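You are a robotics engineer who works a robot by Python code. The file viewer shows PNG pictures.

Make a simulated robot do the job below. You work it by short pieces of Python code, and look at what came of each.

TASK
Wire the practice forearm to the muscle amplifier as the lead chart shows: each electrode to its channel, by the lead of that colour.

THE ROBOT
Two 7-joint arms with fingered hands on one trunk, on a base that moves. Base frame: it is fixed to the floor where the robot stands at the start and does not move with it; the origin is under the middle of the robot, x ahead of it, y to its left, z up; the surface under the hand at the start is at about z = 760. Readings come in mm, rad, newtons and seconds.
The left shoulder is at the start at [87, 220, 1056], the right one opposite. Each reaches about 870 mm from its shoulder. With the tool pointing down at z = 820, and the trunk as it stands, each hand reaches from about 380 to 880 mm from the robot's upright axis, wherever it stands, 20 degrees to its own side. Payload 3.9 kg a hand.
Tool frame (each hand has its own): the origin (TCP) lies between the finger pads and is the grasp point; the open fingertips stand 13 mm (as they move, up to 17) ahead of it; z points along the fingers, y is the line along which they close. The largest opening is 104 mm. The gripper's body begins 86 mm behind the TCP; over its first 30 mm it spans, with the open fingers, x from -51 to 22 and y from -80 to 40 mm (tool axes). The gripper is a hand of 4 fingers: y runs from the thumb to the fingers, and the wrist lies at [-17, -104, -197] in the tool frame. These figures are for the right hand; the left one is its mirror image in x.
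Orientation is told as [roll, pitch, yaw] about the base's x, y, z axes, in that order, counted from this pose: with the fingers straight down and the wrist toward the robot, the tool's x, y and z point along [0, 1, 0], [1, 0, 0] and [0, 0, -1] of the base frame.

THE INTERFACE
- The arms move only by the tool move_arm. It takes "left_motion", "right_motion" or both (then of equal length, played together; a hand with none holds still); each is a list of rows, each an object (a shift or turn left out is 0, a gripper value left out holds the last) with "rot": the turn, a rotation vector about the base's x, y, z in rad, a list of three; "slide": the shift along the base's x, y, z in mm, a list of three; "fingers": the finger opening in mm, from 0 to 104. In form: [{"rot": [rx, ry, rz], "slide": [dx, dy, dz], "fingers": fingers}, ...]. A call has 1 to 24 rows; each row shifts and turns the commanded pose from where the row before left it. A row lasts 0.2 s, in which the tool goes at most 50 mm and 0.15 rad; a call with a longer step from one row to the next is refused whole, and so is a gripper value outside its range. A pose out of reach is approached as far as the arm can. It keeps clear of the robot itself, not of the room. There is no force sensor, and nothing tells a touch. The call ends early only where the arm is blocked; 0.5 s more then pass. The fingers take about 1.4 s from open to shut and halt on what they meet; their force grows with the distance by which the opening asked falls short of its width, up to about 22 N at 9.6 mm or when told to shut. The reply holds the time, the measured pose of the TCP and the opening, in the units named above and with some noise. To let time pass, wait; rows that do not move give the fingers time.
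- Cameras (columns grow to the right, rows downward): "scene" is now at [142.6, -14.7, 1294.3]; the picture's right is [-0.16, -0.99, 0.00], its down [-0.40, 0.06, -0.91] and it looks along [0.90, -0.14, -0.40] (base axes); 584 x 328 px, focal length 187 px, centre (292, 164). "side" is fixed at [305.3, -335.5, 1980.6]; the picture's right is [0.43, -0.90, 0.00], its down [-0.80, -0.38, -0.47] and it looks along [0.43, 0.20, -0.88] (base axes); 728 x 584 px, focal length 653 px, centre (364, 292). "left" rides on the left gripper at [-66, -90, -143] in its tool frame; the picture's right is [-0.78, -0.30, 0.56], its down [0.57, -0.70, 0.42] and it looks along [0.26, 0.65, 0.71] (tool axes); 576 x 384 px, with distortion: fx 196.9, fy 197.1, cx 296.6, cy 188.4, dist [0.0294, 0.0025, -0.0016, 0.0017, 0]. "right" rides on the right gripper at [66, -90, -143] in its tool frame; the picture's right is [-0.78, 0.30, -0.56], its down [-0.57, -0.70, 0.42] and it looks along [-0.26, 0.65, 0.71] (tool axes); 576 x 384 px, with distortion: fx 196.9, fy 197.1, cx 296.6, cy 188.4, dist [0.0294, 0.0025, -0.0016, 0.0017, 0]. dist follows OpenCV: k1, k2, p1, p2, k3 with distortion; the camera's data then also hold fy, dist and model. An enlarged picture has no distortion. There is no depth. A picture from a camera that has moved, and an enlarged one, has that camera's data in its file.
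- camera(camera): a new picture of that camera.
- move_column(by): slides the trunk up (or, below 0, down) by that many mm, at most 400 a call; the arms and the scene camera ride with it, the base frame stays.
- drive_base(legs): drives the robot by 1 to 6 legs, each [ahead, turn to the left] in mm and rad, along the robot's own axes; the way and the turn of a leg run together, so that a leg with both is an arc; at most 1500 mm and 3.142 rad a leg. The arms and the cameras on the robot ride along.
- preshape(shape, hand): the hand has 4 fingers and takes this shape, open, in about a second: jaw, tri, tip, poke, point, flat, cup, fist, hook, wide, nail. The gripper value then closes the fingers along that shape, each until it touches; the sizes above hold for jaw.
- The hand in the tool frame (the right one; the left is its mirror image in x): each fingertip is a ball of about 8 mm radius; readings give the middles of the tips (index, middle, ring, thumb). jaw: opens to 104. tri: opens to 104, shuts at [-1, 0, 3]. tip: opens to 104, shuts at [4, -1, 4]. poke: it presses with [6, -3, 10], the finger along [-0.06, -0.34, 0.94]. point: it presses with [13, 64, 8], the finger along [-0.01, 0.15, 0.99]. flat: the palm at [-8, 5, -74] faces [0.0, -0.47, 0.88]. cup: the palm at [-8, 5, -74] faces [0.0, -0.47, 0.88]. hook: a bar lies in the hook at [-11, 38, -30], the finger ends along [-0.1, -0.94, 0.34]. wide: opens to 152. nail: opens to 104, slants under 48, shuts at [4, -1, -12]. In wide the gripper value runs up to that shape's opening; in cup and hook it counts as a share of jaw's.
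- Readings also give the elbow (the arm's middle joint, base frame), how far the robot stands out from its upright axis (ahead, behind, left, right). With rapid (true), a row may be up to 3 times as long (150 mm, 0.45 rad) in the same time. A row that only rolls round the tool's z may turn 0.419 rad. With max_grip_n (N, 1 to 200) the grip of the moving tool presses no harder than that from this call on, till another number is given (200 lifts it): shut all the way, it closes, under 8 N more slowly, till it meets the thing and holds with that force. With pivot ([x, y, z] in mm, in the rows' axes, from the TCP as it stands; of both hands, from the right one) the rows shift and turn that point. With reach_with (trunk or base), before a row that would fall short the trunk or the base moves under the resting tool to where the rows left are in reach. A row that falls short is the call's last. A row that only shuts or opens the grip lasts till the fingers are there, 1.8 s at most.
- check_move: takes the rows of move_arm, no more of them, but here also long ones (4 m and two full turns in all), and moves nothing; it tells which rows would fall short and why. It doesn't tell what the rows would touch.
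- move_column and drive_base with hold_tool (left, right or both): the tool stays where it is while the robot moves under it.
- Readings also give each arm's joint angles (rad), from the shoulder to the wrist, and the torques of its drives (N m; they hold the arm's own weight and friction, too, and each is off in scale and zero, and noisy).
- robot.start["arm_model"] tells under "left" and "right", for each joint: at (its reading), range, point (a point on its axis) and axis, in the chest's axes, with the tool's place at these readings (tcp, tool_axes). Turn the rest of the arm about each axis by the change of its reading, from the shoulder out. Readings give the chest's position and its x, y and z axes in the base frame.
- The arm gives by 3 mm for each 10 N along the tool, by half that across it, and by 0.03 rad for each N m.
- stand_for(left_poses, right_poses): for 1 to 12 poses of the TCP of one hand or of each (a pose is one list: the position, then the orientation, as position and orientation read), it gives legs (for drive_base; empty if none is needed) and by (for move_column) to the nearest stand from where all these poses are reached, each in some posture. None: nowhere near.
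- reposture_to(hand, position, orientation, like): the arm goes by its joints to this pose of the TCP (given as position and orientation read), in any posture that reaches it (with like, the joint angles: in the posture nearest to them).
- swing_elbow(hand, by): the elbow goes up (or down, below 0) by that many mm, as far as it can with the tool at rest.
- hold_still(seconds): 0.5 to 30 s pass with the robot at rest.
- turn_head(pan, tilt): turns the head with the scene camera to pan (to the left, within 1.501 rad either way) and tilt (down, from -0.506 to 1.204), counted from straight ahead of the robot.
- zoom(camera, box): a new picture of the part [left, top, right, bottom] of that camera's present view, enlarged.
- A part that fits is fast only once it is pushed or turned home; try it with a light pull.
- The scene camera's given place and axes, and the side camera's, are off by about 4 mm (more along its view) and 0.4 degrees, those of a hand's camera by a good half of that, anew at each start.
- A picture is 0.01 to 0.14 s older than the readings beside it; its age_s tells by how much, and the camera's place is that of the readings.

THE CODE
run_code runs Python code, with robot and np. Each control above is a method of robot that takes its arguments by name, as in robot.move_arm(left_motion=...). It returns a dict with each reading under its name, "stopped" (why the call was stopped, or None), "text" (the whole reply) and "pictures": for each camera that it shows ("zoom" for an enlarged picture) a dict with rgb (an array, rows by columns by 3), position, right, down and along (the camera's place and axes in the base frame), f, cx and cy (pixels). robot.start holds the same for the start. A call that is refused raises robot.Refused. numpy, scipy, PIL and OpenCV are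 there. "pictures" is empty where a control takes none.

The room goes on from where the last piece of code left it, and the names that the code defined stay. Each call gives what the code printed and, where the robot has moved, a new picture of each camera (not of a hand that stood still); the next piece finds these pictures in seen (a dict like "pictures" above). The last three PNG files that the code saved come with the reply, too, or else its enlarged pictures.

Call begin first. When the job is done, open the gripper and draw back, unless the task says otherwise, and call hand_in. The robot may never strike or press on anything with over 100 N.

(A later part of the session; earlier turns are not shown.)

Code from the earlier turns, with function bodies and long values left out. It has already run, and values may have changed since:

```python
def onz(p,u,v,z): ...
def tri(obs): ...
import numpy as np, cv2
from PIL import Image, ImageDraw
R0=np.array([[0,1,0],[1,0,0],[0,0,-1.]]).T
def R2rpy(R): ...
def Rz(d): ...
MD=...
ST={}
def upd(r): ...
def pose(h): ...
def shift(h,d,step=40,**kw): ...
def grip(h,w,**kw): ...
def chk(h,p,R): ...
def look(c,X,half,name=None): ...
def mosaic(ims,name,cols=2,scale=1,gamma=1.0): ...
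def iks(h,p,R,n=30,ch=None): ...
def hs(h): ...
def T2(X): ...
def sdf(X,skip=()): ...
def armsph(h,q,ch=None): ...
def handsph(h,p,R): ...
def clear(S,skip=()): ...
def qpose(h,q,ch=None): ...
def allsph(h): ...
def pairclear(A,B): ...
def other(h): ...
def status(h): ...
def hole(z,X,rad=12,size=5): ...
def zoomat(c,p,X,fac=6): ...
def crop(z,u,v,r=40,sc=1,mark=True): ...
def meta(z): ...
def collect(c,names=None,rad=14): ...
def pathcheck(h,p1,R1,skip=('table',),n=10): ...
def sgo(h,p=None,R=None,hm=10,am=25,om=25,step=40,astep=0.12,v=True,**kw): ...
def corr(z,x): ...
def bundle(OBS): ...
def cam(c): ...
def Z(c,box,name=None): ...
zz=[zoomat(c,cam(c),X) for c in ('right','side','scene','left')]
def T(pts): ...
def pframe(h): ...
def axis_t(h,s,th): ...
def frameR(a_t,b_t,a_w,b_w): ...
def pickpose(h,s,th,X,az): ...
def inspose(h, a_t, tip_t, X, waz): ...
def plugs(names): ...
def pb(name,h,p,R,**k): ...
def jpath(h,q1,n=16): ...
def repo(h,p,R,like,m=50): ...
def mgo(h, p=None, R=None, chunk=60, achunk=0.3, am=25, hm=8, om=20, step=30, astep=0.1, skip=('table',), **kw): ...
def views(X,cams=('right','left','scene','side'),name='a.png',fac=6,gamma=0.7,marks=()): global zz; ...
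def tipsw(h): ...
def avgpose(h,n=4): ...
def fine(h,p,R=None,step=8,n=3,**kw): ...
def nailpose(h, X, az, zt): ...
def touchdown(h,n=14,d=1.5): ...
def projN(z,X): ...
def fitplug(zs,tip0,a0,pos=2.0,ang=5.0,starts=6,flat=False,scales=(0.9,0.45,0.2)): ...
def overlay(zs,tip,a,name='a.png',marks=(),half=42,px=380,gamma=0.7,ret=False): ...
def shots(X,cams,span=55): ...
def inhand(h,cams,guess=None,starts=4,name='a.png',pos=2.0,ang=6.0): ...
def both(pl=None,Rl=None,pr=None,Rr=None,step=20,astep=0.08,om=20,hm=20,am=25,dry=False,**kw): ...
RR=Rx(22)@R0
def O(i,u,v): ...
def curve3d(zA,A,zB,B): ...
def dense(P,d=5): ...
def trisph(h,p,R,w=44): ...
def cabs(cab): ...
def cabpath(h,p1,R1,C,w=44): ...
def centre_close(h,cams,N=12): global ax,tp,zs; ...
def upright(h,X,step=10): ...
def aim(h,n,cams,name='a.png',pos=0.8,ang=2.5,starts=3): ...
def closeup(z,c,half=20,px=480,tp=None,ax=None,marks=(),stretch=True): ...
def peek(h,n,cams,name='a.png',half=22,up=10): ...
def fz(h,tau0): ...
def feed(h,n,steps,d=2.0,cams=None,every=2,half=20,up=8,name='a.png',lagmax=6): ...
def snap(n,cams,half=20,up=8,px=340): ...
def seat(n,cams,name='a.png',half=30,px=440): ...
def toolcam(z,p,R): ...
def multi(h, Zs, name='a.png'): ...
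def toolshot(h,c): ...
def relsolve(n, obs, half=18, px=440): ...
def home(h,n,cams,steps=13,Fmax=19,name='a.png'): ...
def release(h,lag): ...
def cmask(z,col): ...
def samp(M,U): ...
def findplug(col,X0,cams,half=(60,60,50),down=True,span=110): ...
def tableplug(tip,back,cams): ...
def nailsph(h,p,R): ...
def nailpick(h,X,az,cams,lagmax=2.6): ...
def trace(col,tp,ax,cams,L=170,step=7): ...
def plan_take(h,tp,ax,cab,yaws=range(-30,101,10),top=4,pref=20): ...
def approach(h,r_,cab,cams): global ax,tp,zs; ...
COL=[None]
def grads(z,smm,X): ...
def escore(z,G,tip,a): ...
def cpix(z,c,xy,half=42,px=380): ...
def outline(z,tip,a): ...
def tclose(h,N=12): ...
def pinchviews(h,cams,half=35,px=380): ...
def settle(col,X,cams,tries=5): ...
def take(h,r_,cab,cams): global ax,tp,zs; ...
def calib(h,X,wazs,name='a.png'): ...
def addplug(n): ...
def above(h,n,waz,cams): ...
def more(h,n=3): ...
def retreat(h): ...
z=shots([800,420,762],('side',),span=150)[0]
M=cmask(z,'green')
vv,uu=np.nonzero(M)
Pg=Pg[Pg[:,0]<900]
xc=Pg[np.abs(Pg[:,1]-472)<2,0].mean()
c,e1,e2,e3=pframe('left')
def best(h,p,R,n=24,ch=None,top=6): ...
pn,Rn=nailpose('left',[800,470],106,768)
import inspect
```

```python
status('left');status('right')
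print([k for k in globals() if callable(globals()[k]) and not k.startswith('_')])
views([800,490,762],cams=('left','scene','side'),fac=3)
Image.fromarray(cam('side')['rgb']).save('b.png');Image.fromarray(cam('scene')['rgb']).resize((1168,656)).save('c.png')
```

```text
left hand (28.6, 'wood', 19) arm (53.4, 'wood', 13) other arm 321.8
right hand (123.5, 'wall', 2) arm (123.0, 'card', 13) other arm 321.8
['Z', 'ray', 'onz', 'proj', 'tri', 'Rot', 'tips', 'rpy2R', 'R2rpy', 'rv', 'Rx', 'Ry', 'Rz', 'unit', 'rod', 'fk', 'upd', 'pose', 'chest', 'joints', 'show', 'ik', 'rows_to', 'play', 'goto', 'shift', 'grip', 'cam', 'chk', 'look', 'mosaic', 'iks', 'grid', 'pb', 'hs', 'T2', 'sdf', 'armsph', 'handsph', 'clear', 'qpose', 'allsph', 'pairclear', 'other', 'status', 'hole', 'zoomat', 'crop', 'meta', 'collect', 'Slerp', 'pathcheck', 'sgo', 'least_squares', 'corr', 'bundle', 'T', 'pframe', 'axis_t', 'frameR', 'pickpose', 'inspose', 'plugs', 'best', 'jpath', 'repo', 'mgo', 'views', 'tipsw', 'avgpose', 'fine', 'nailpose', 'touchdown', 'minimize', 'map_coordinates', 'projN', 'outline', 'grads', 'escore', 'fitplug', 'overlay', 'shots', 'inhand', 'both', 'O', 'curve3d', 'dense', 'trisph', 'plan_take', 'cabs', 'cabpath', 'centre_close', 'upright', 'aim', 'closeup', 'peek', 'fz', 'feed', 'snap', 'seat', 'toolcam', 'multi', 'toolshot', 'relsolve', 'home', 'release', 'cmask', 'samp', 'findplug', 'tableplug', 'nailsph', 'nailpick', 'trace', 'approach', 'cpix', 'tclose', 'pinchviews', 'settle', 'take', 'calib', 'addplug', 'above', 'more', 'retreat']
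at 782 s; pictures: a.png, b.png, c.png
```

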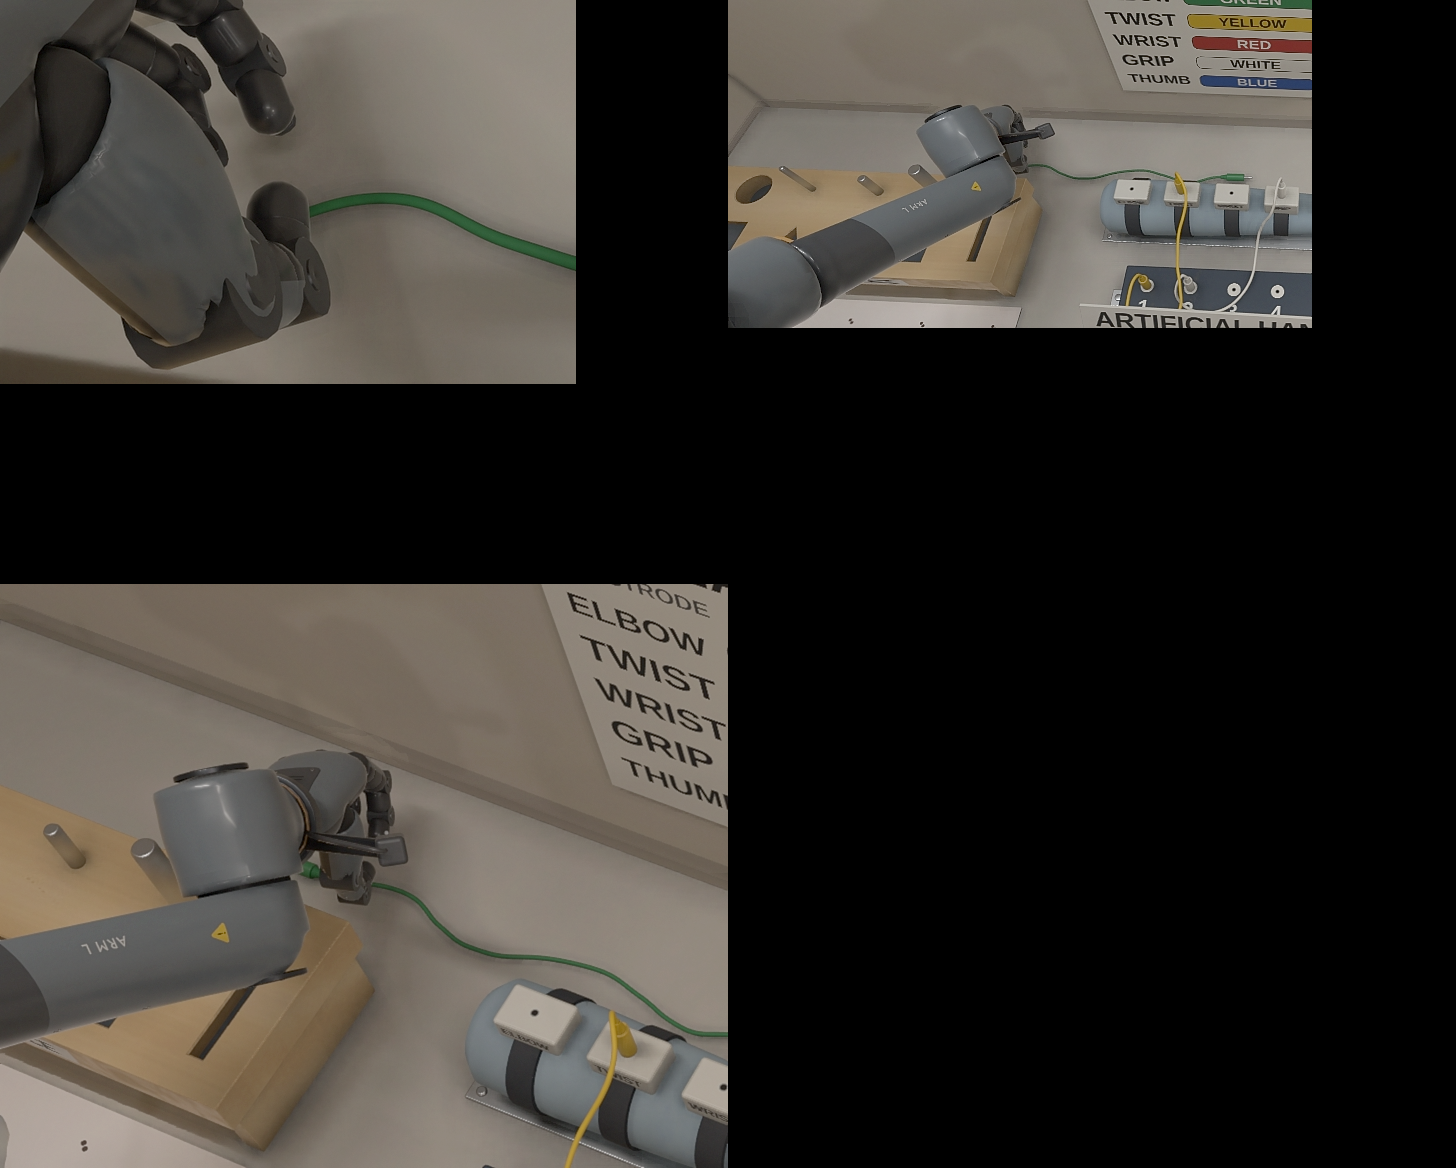

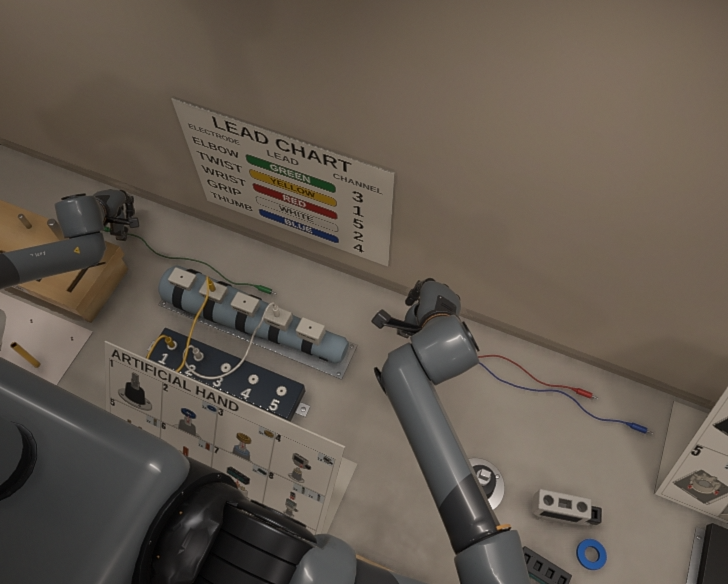

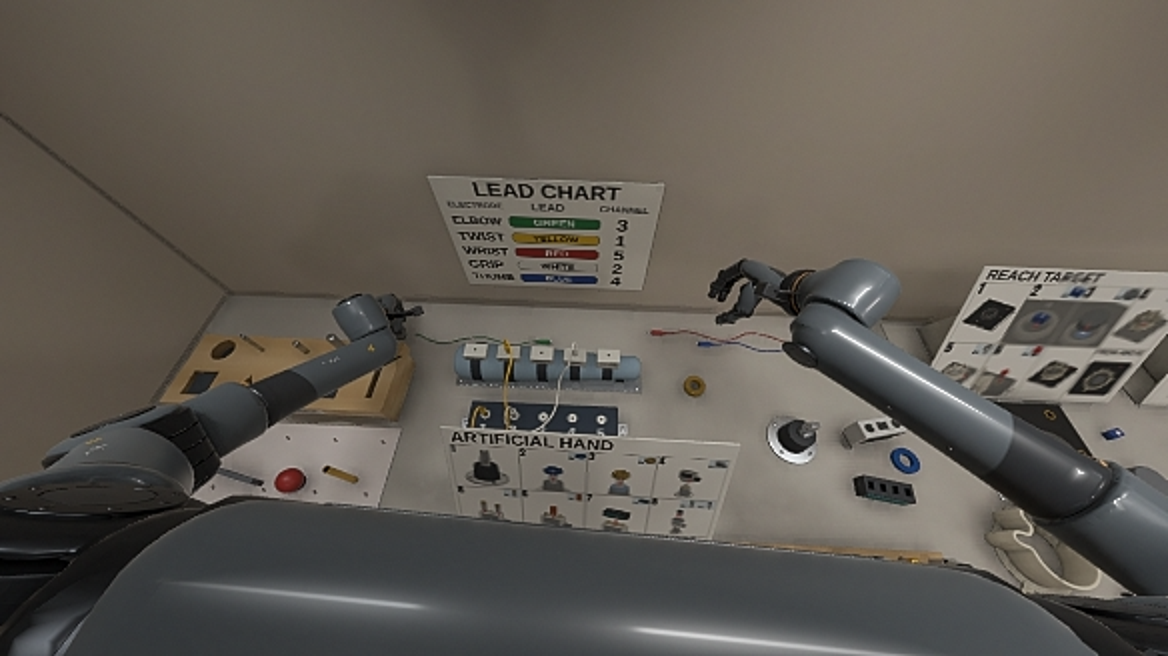

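```python
h='left'
pn,Rn=nailpose(h,[800,470],106,773.5);print(pn,R2rpy(Rn));fine(h,pn,Rn,step=8);status(h)
lag=touchdown(h,n=8);print(lag,tipsw(h)[[0,3]]);status(h)
X=np.r_[800,470,764];mosaic([closeup(z,X,45,440) for z in shots(X,('left','side','scene')) if z is not None],'a.png',cols=3)
```

```text
[798.24 474.31 760.9 ] [0.   0.   0.54]
left hand (12.8, 'wood', 26) arm (25.8, 'wood', 13) other arm 321.8
[(np.float64(760.0), np.float64(1.9), 15.45), (np.float64(758.2), np.float64(1.6), 15.51), (np.float64(756.1), np.float64(1.0), 15.63), (np.float64(756.1), np.float64(2.5), 14.74), (np.float64(755.5), np.float64(3.4), 13.05)]
3.3999999999999773 [[816.09 473.55 768.16]
 [784.35 465.48 768.96]]
left hand (8.9, 'wood', 26) arm (20.6, 'wood', 13) other arm 321.8
at 788 s; pictures: scene, left, side, a.png
```

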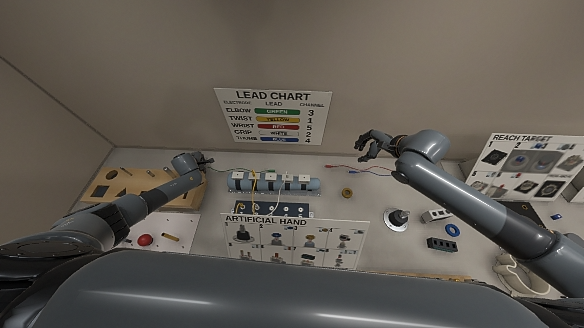

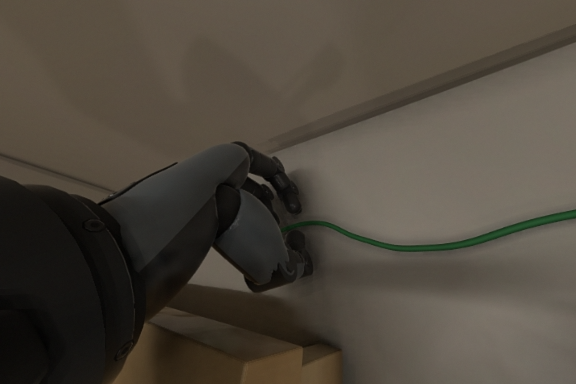

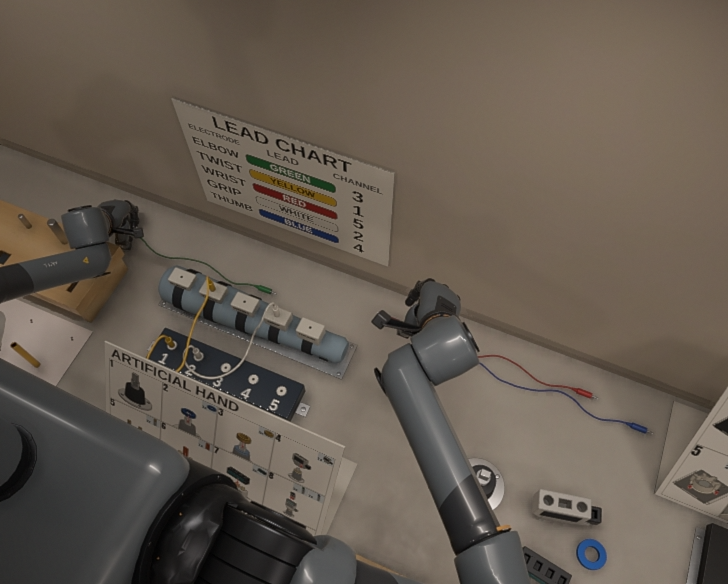

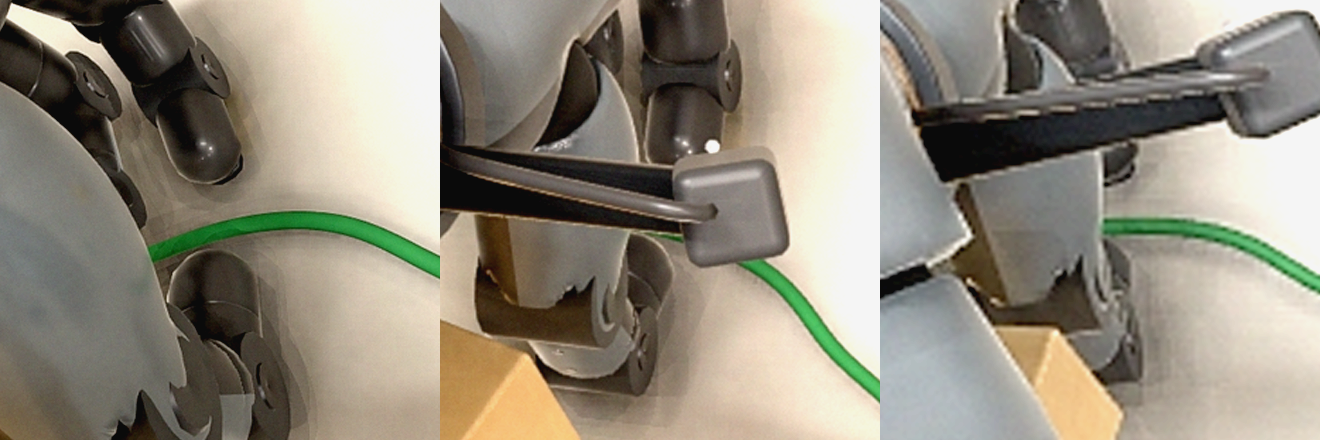

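```python
shift(h,[0,0,max(0,lag-1.4)]);grip(h,0,max_grip_n=5);upd(robot.hold_still(seconds=0.7));print(ST[h+'_grip_width'],np.array(ST[h+'_fingertips'])[[0,3]].tolist(),tipsw(h)[[0,3]])
ims=[closeup(z,X,45,440) for z in shots(X,('left','side','scene')) if z is not None]
shift(h,[6,-8,1.5],step=5);upd(robot.hold_still(seconds=0.5));print(ST[h+'_grip_width'],tipsw(h)[[0,3]]);status(h)
ims+=[closeup(z,X,45,440) for z in shots(X,('left','side','scene')) if z is not None]
mosaic(ims,'a.png',cols=3)
```

```text
0.0 [[-7.0, 2.5, -10.4], [-1.9, -9.3, -13.6]] [[803.71 469.59 766.92]
 [790.96 467.94 770.11]]
0.0 [[810.17 462.12 769.12]
 [797.26 460.14 770.81]]
left hand (11.6, 'wood', 26) arm (23.3, 'wood', 13) other arm 321.8
at 792 s; pictures: scene, left, side, a.png
```

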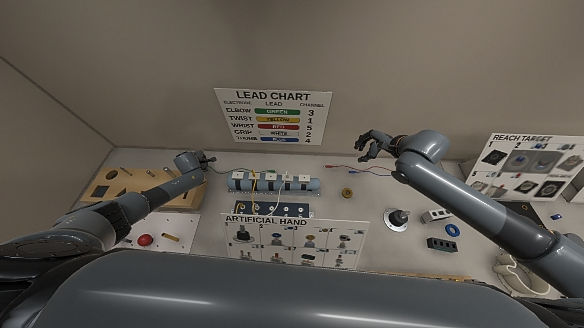

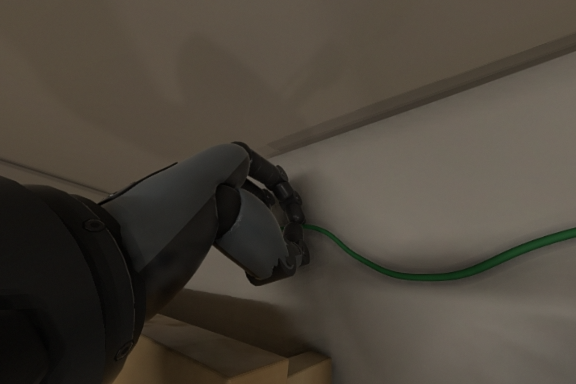

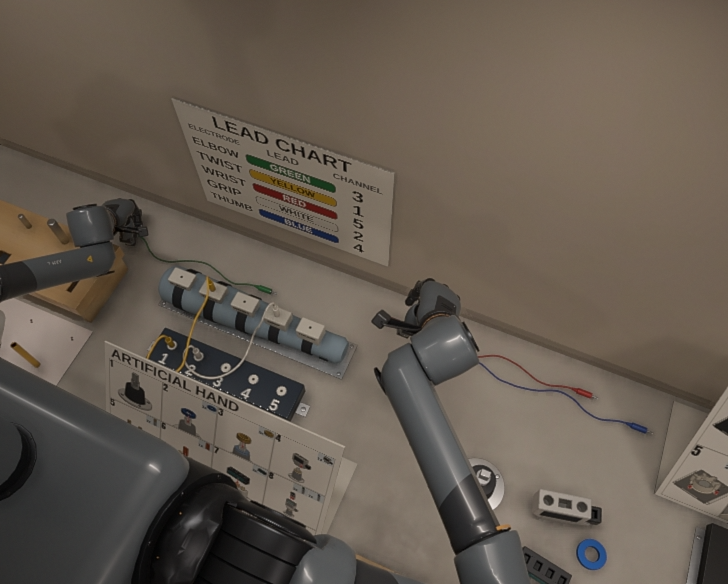

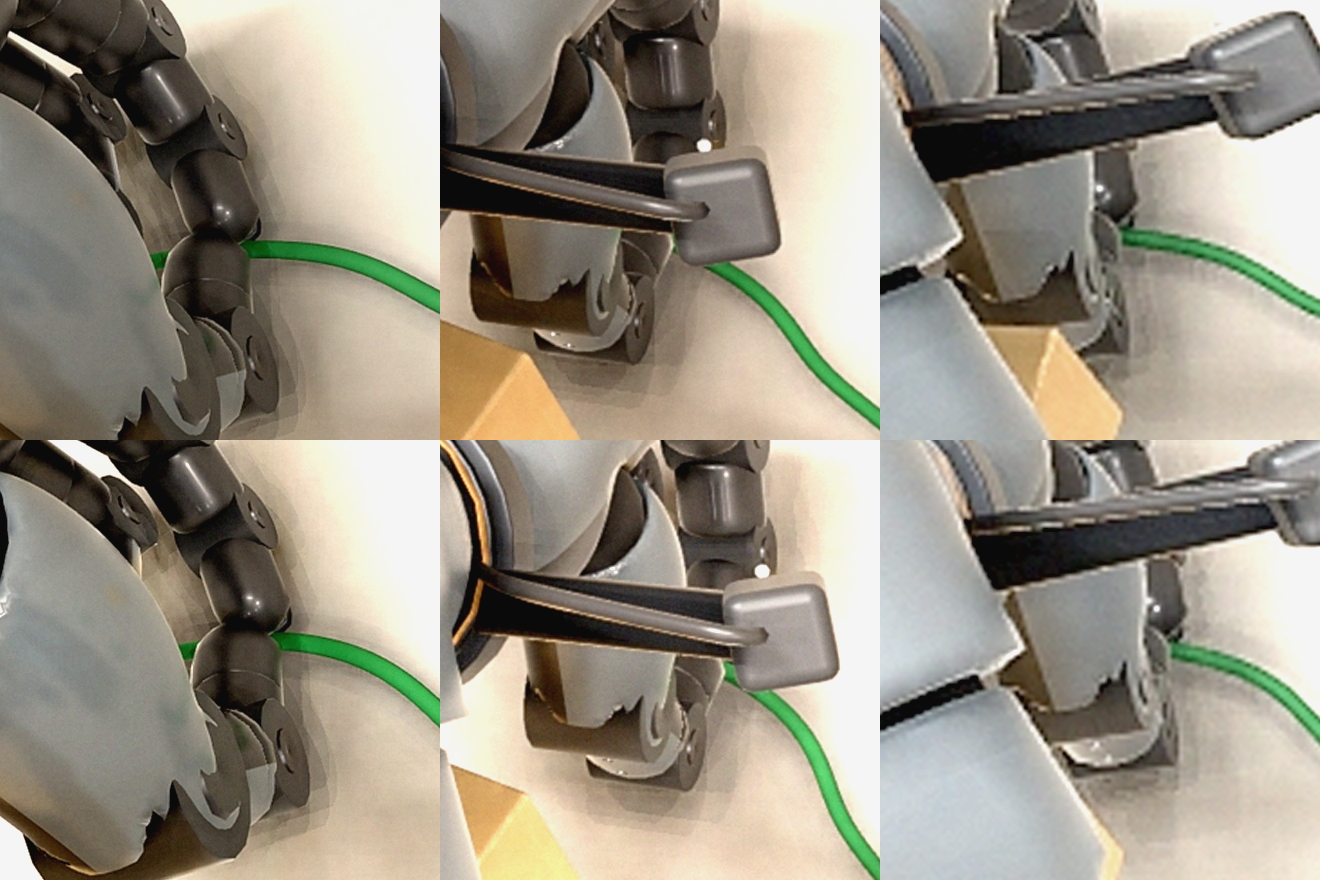

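```python
shift(h,[14,-14,0],step=5);shift(h,[10,-25,0],step=6);upd(robot.hold_still(seconds=0.5));print(ST[h+'_grip_width'],tipsw(h)[[0,3]]);status(h)
X=np.r_[820,430,764]
mosaic([closeup(z,X,90,440) for z in [zoomat(c,cam(c),X,3) for c in ('left','side','scene')] if z is not None],'a.png',cols=3)
```

```text
0.0 [[833.87 422.02 768.02]
 [820.96 420.04 769.71]]
left hand (20.3, 'wood', 26) arm (41.2, 'wood', 13) other arm 321.7
at 796 s; pictures: scene, left, side, a.png
```

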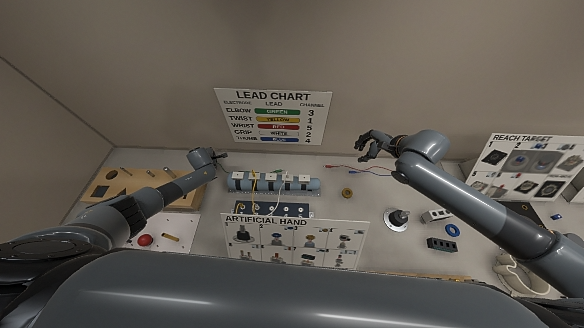

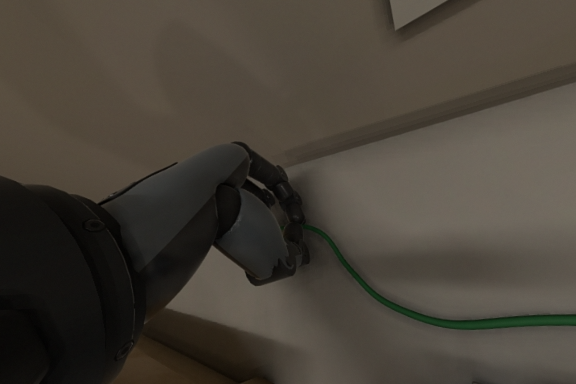

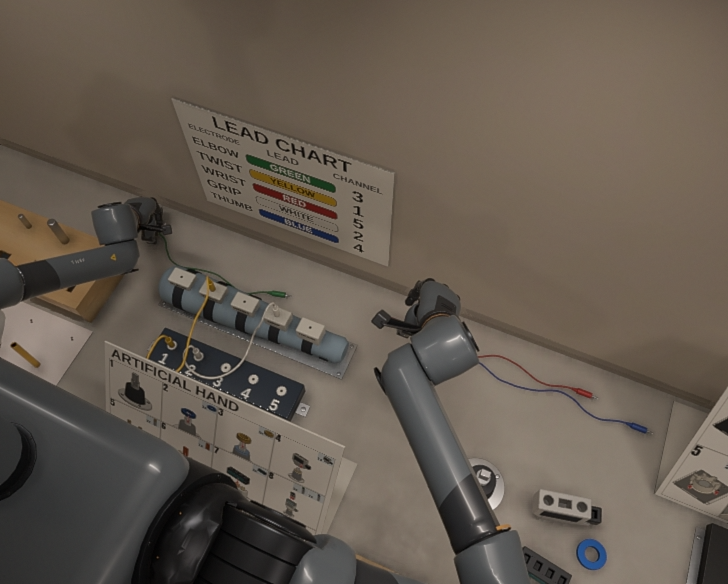

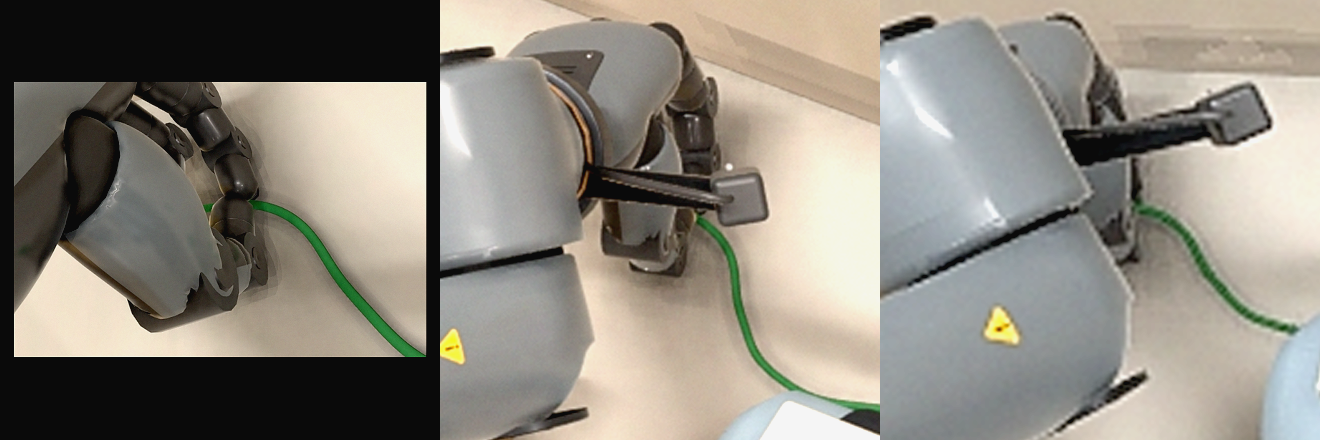

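```python
shift(h,[4,-22,0],step=6);upd(robot.hold_still(seconds=0.5))
grip(h,24);upd(robot.hold_still(seconds=0.5));shift(h,[0,0,30],step=10);status(h)
p,R=pose(h);mgo(h,p+[-15,-25,85],R);status(h)
X=np.r_[810,462,765]
views(X,cams=('left','side','scene'),fac=5)
```

```text
left hand (21.9, 'wall', 2) arm (56.8, 'electrodes', 13) other arm 321.7
left [817.1, 382.4, 872.7] [-0.2 -0.1 30.8] w 24.4 q [0.3, 0.979, -0.834, 1.559, 0.251, -0.939, 1.45] elb [409.2, 446.9, 1188.7] chest [240.4, -0.0, 1349.3]
left hand (37.5, 'wall', 2) arm (115.2, 'card', 10) other arm 321.8
left hand (37.5, 'wall', 2) arm (115.2, 'card', 10) other arm 321.8
at 802 s; pictures: scene, left, side, a.png
```

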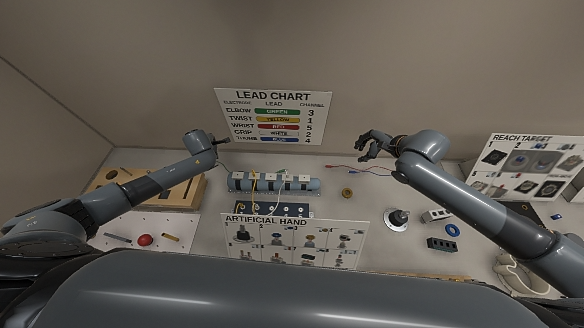

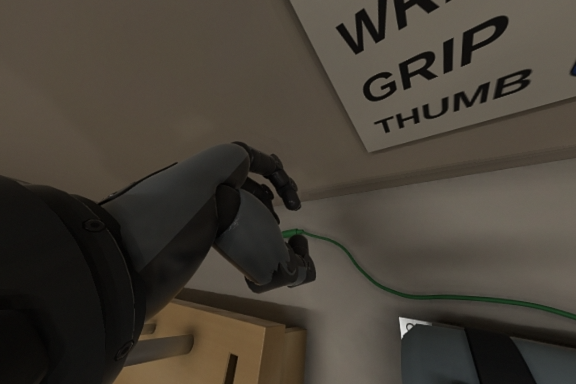

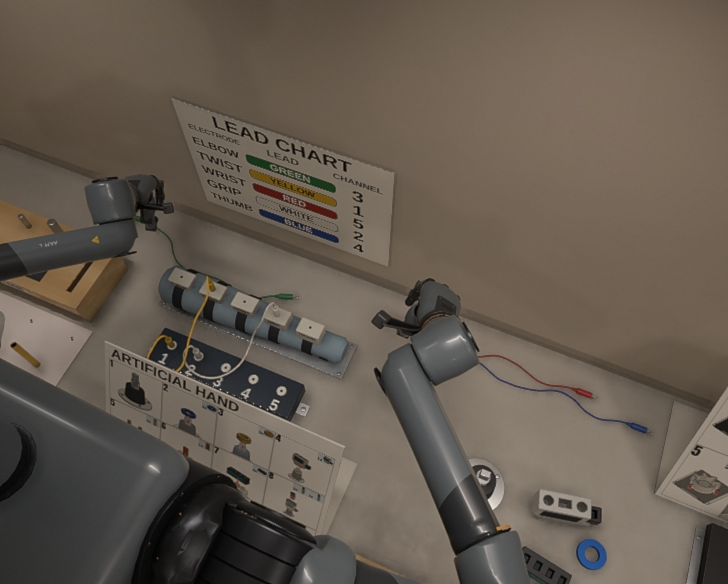

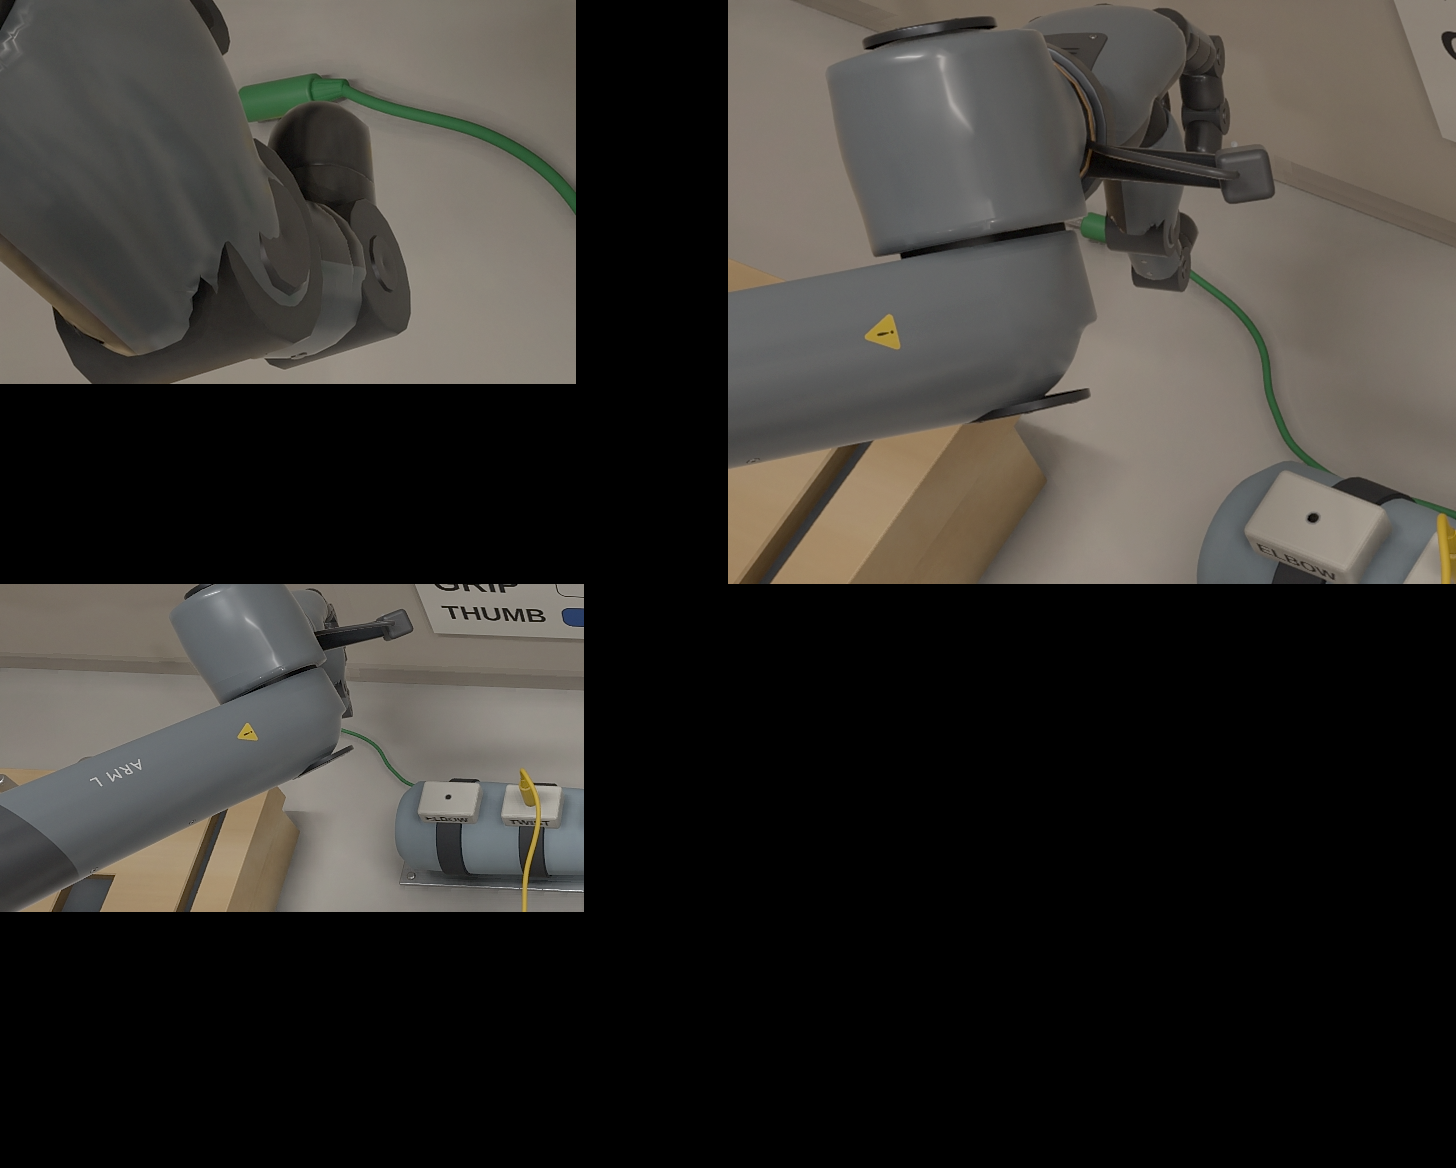

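```python
b_=onz(zz[0],316,88,765) if True else None
print(b_, onz(zz[0],243,103,765), onz(zz[1],1083-728,226,765))
```

```text
[842.29 457.11 765.  ] [837.62 485.65 765.  ] [837.57 486.01 765.  ]
at 802 s; pictures: none, as the robot has not moved
```

```python
h='left';tp=np.array([835.3,499.6,765]);az=99.3;ax=np.array([np.cos(np.radians(az)),np.sin(np.radians(az)),0])
for off in (0,-3,-5):
    pn,Rn=nailpose(h,tp-28*ax+[off,0,0],az,768);print(off,pn,R2rpy(Rn),clear(nailsph(h,pn,Rn),('table',)),clear(nailsph(h,pn,Rn),('table','wall')))
pn,Rn=nailpose(h,tp-28*ax+[-3,0,0],az,768)
print(pathcheck(h,pn+[-12,20,70],Rn))
mgo(h,pn+[-12,20,70],Rn)
zs,tp,ax,az=tableplug(tp[:2],(tp-42*ax)[:2],('left',));print(tp,ax,az)
```

```text
0 [838.58 476.45 755.4 ] [0.   0.   0.42] (-6.1, 'wall', 2) (27.2, 'wood', 26)
-3 [835.58 476.45 755.4 ] [0.   0.   0.42] (-3.1, 'wall', 2) (25.1, 'wood', 26)
-5 [833.58 476.45 755.4 ] [0.   0.   0.42] (-1.1, 'wall', 2) (23.8, 'wood', 26)
((25.2, 'wall', 2), (61.7, 'pegs', 14), 321.7, array([ 0.36,  1.  , -0.9 ,  1.17,  0.45, -0.51,  1.17]))
left [824.6, 494.7, 825.1] [-0.3  0.  24.8] w 24.4 q [0.353, 0.99, -0.89, 1.168, 0.443, -0.518, 1.182] elb [419.4, 446.1, 1194.4] chest [240.5, 0.1, 1349.7]
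left hand (24.3, 'wall', 2) arm (62.4, 'pegs', 14) other arm 321.7
table plug [837.05 496.71 765.42] [-0.12  0.99 -0.03] az 97.0 [79]
[837.05 496.71 765.42] [-0.12  0.99 -0.03] 97.03747503432193
at 805 s; pictures: scene, left, side, 1955_zoom.png
```

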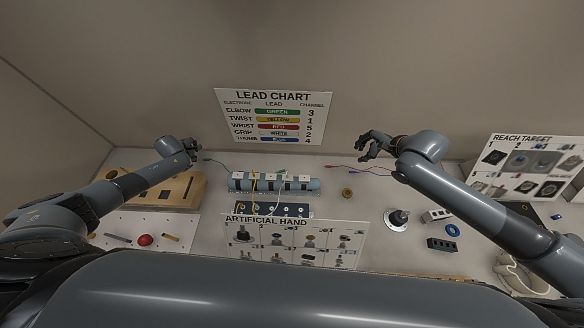

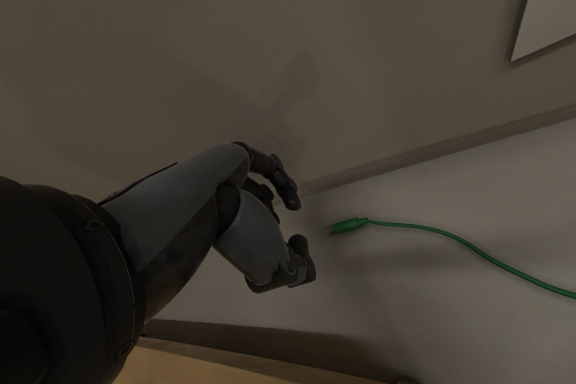

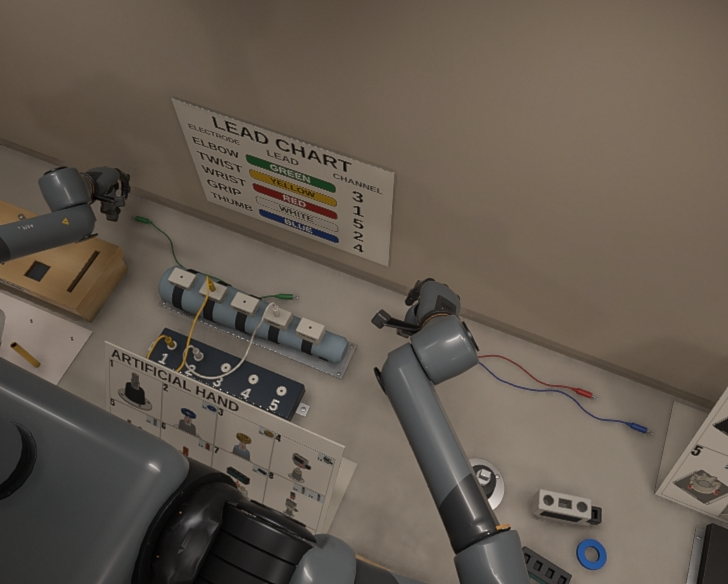

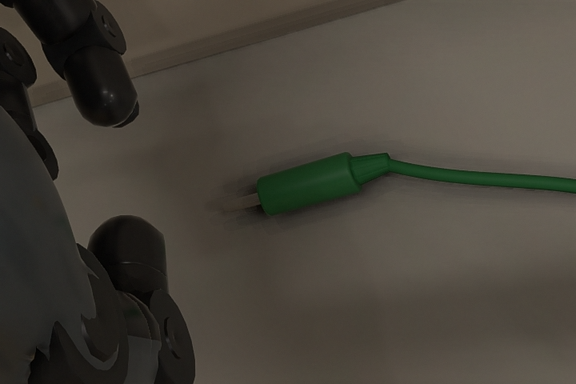

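```python
print(nailsph(h,np.zeros(3),np.eye(3))[:22])
views([905,440,775],cams=('left','side','scene'),fac=4,marks=[np.array([925-0.046*y,y,759]) for y in (380,410,440,470,500)]+[np.array([925-0.046*y,y,800]) for y in (380,440,500)])
```

```text
[[ -9.   19.  -12.    8. ]
 [-10.   37.  -15.    9. ]
 [-11.   52.  -34.   10. ]
 [-11.   42.  -58.   10. ]
 [-11.   32.  -79.   11. ]
 [ 11.   -4.  -46.    8. ]
 [ 11.    3.  -30.    8.5]
 [ 11.   16.  -30.    8.5]
 [ 11.   30.  -30.    9.5]
 [ 11.   31.  -55.   10. ]
 [ 11.   32.  -79.   11. ]
 [ 30.   -7.  -54.    8. ]
 [ 32.    0.  -38.    8.5]
 [ 35.   27.  -38.    9.5]
 [ 37.   28.  -60.   10. ]
 [ 39.   28.  -84.   12. ]
 [ -1.  -21.  -13.    8. ]
 [  0.  -43.  -15.   10. ]
 [  0.  -47.  -31.   10. ]
 [ -1.  -52.  -48.   13. ]
 [ -3.  -39.  -72.   17. ]
 [ -5.  -27.  -93.   14. ]]
at 805 s; pictures: a.png
```

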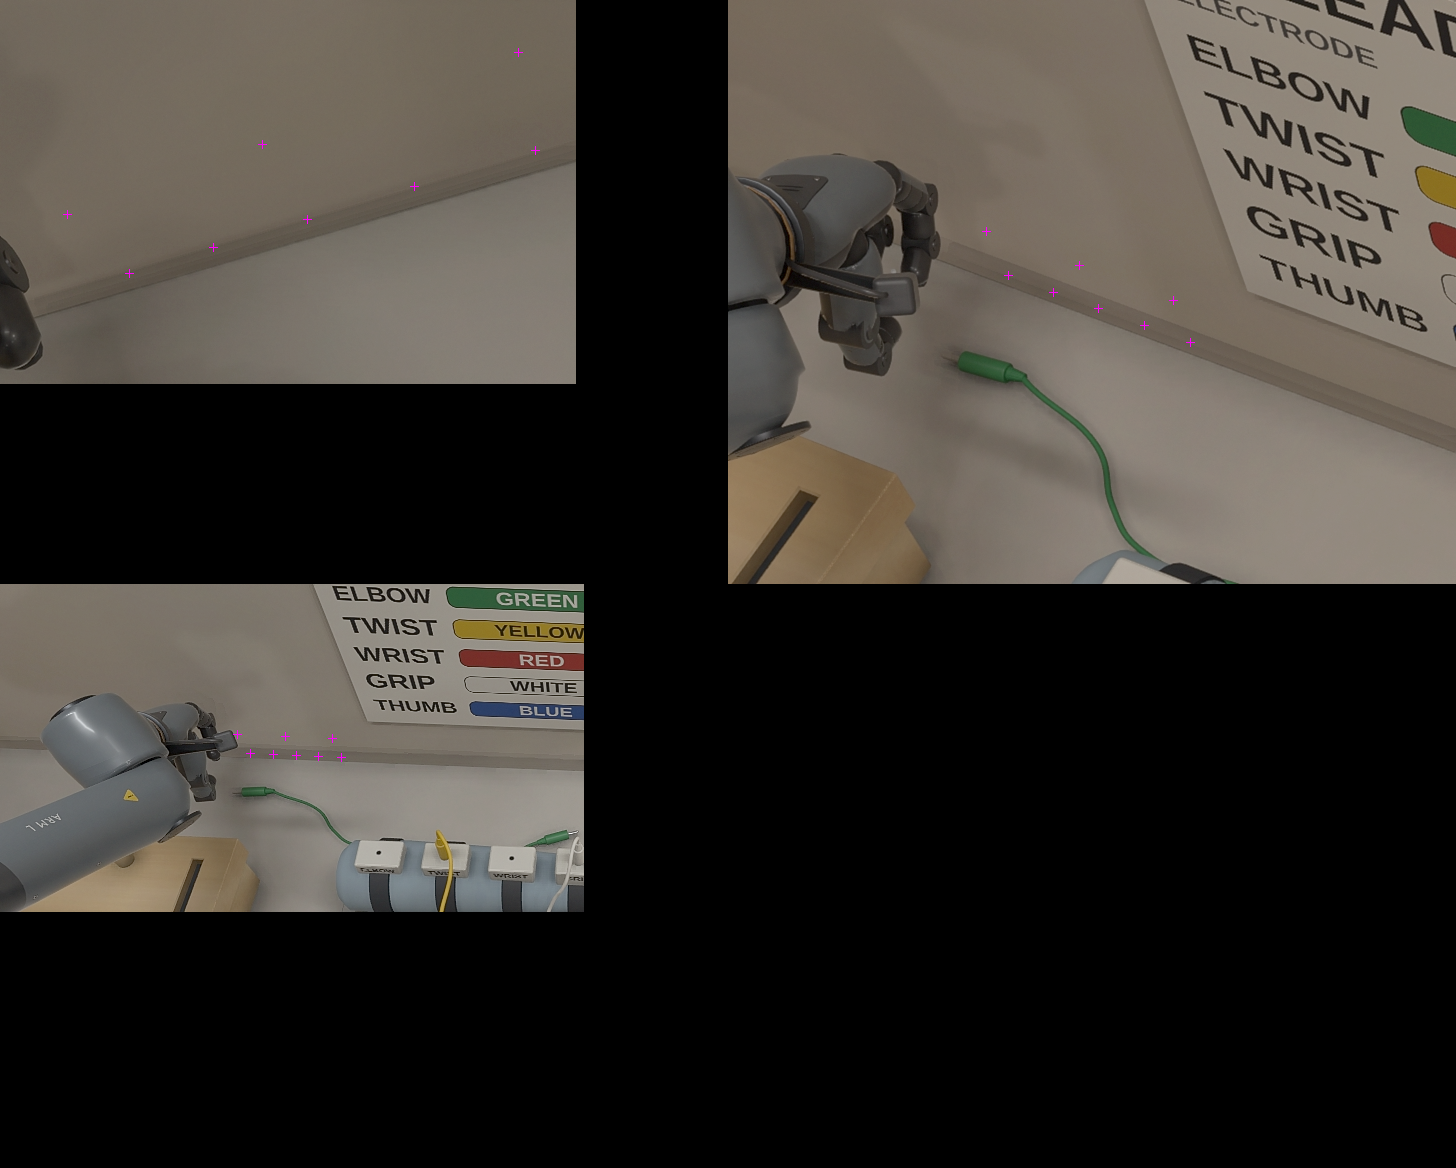

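```python
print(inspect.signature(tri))
print(tri([O(1,520,292),O(2,367,137.5)]))
zl=cam('left');print(tri([O(1,520,292),(zl,511,61)]) if False else '')
for uv in [(100,298),(300,240),(560,165)]: print('bead foot',onz(zz[0],*uv,759))
for uv in [(1000-728,283),(1400-728,432)]: print('bead foot side',onz(zz[1],*uv,759))
```

```text
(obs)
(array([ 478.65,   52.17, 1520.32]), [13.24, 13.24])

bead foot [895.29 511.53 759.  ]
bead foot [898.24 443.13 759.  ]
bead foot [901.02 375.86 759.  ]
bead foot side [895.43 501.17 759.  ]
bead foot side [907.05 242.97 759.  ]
at 805 s; pictures: none, as the robot has not moved
```

```python
print(tri([O(1,1248,292),O(2,367,721.5)]))
print(tri([O(1,1248,292),O(2,367,721.5),(zl,511,61)]))
```

```text
(array([915.33, 330.27, 828.3 ]), [0.58, 0.58])
(array([912.87, 328.25, 832.07]), [0.7, 0.82, 0.16])
at 805 s; pictures: none, as the robot has not moved
```

```python
Xp=tp-28*ax+[-2.5,0,0]
pn,Rn=nailpose(h,Xp,az,768);print(pn)
fine(h,pn+[0,0,45],Rn,step=10);fine(h,pn+[0,0,18],Rn,step=8);status(h)
c=np.r_[Xp[:2]+[20,0],775];mosaic([closeup(z,c,65,440) for z in [zoomat(k,cam(k),c,4) for k in ('left','side','scene')] if z is not None],'a.png',cols=3)
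```

```text
[836.9  473.46 755.4 ]
left hand (12.8, 'wall', 2) arm (42.9, 'wood', 13) other arm 321.6
at 809 s; pictures: scene, left, side, a.png
```

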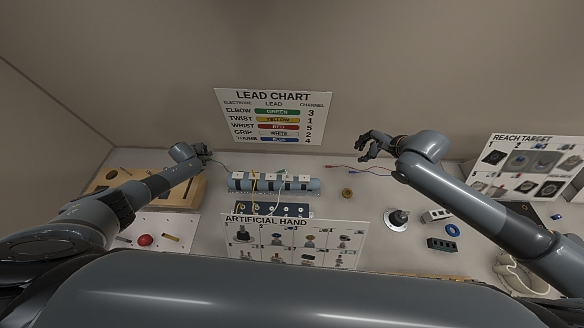

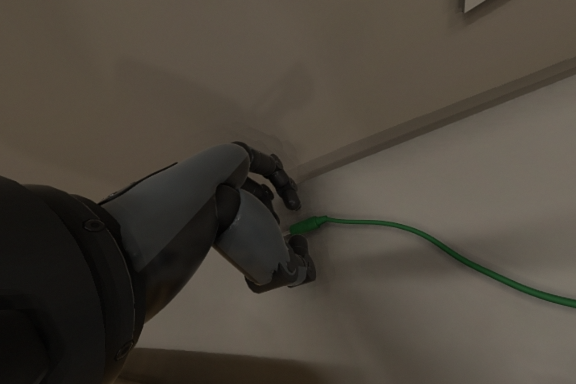

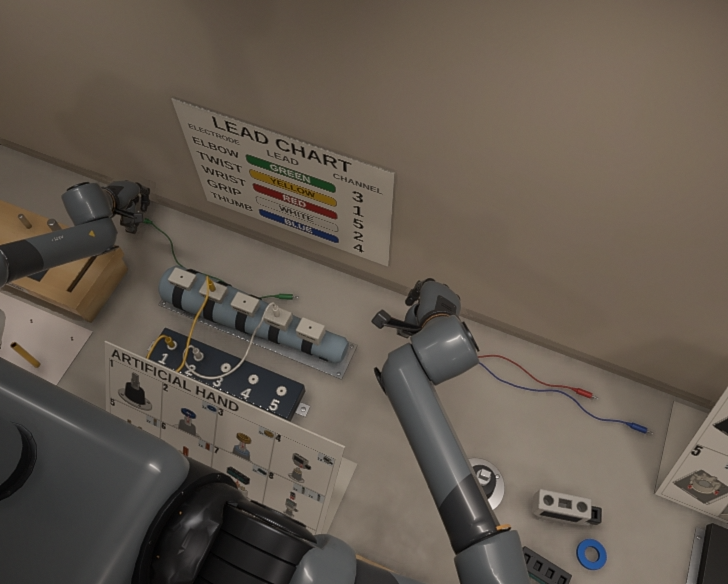

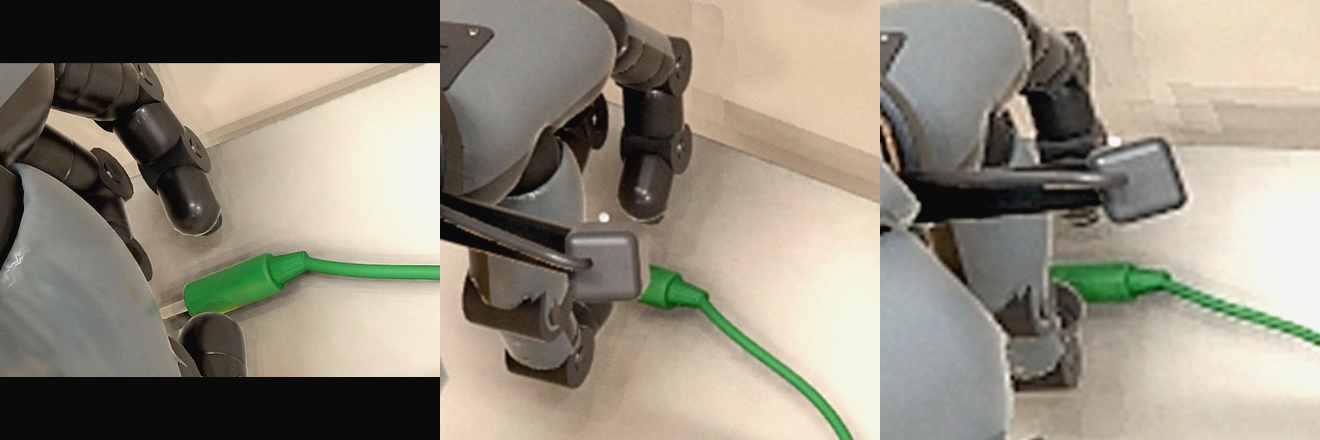

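```python
nailpick(h,Xp,az,('left','side','scene'))
```

```text
left hand (12.1, 'wall', 2) arm (30.0, 'wood', 13) other arm 321.6
[(np.float64(760.6), np.float64(0.3), 17.0), (np.float64(758.5), np.float64(-0.3), 17.21), (np.float64(756.9), np.float64(-0.4), 17.23), (np.float64(756.8), np.float64(1.0), 16.78), (np.float64(755.6), np.float64(1.3), 14.72), (np.float64(755.7), np.float64(2.9), 14.38)]
[[857.71 473.07 767.21]
 [817.23 466.4  769.2 ]]
8.3 [[-7.3, 7.8, -12.8], [-0.2, -14.7, -14.0]]
5.9 [[-7.5, 7.8, -12.0], [-0.3, -13.4, -13.2]]
at 821 s; pictures: scene, left, side, a.png
```

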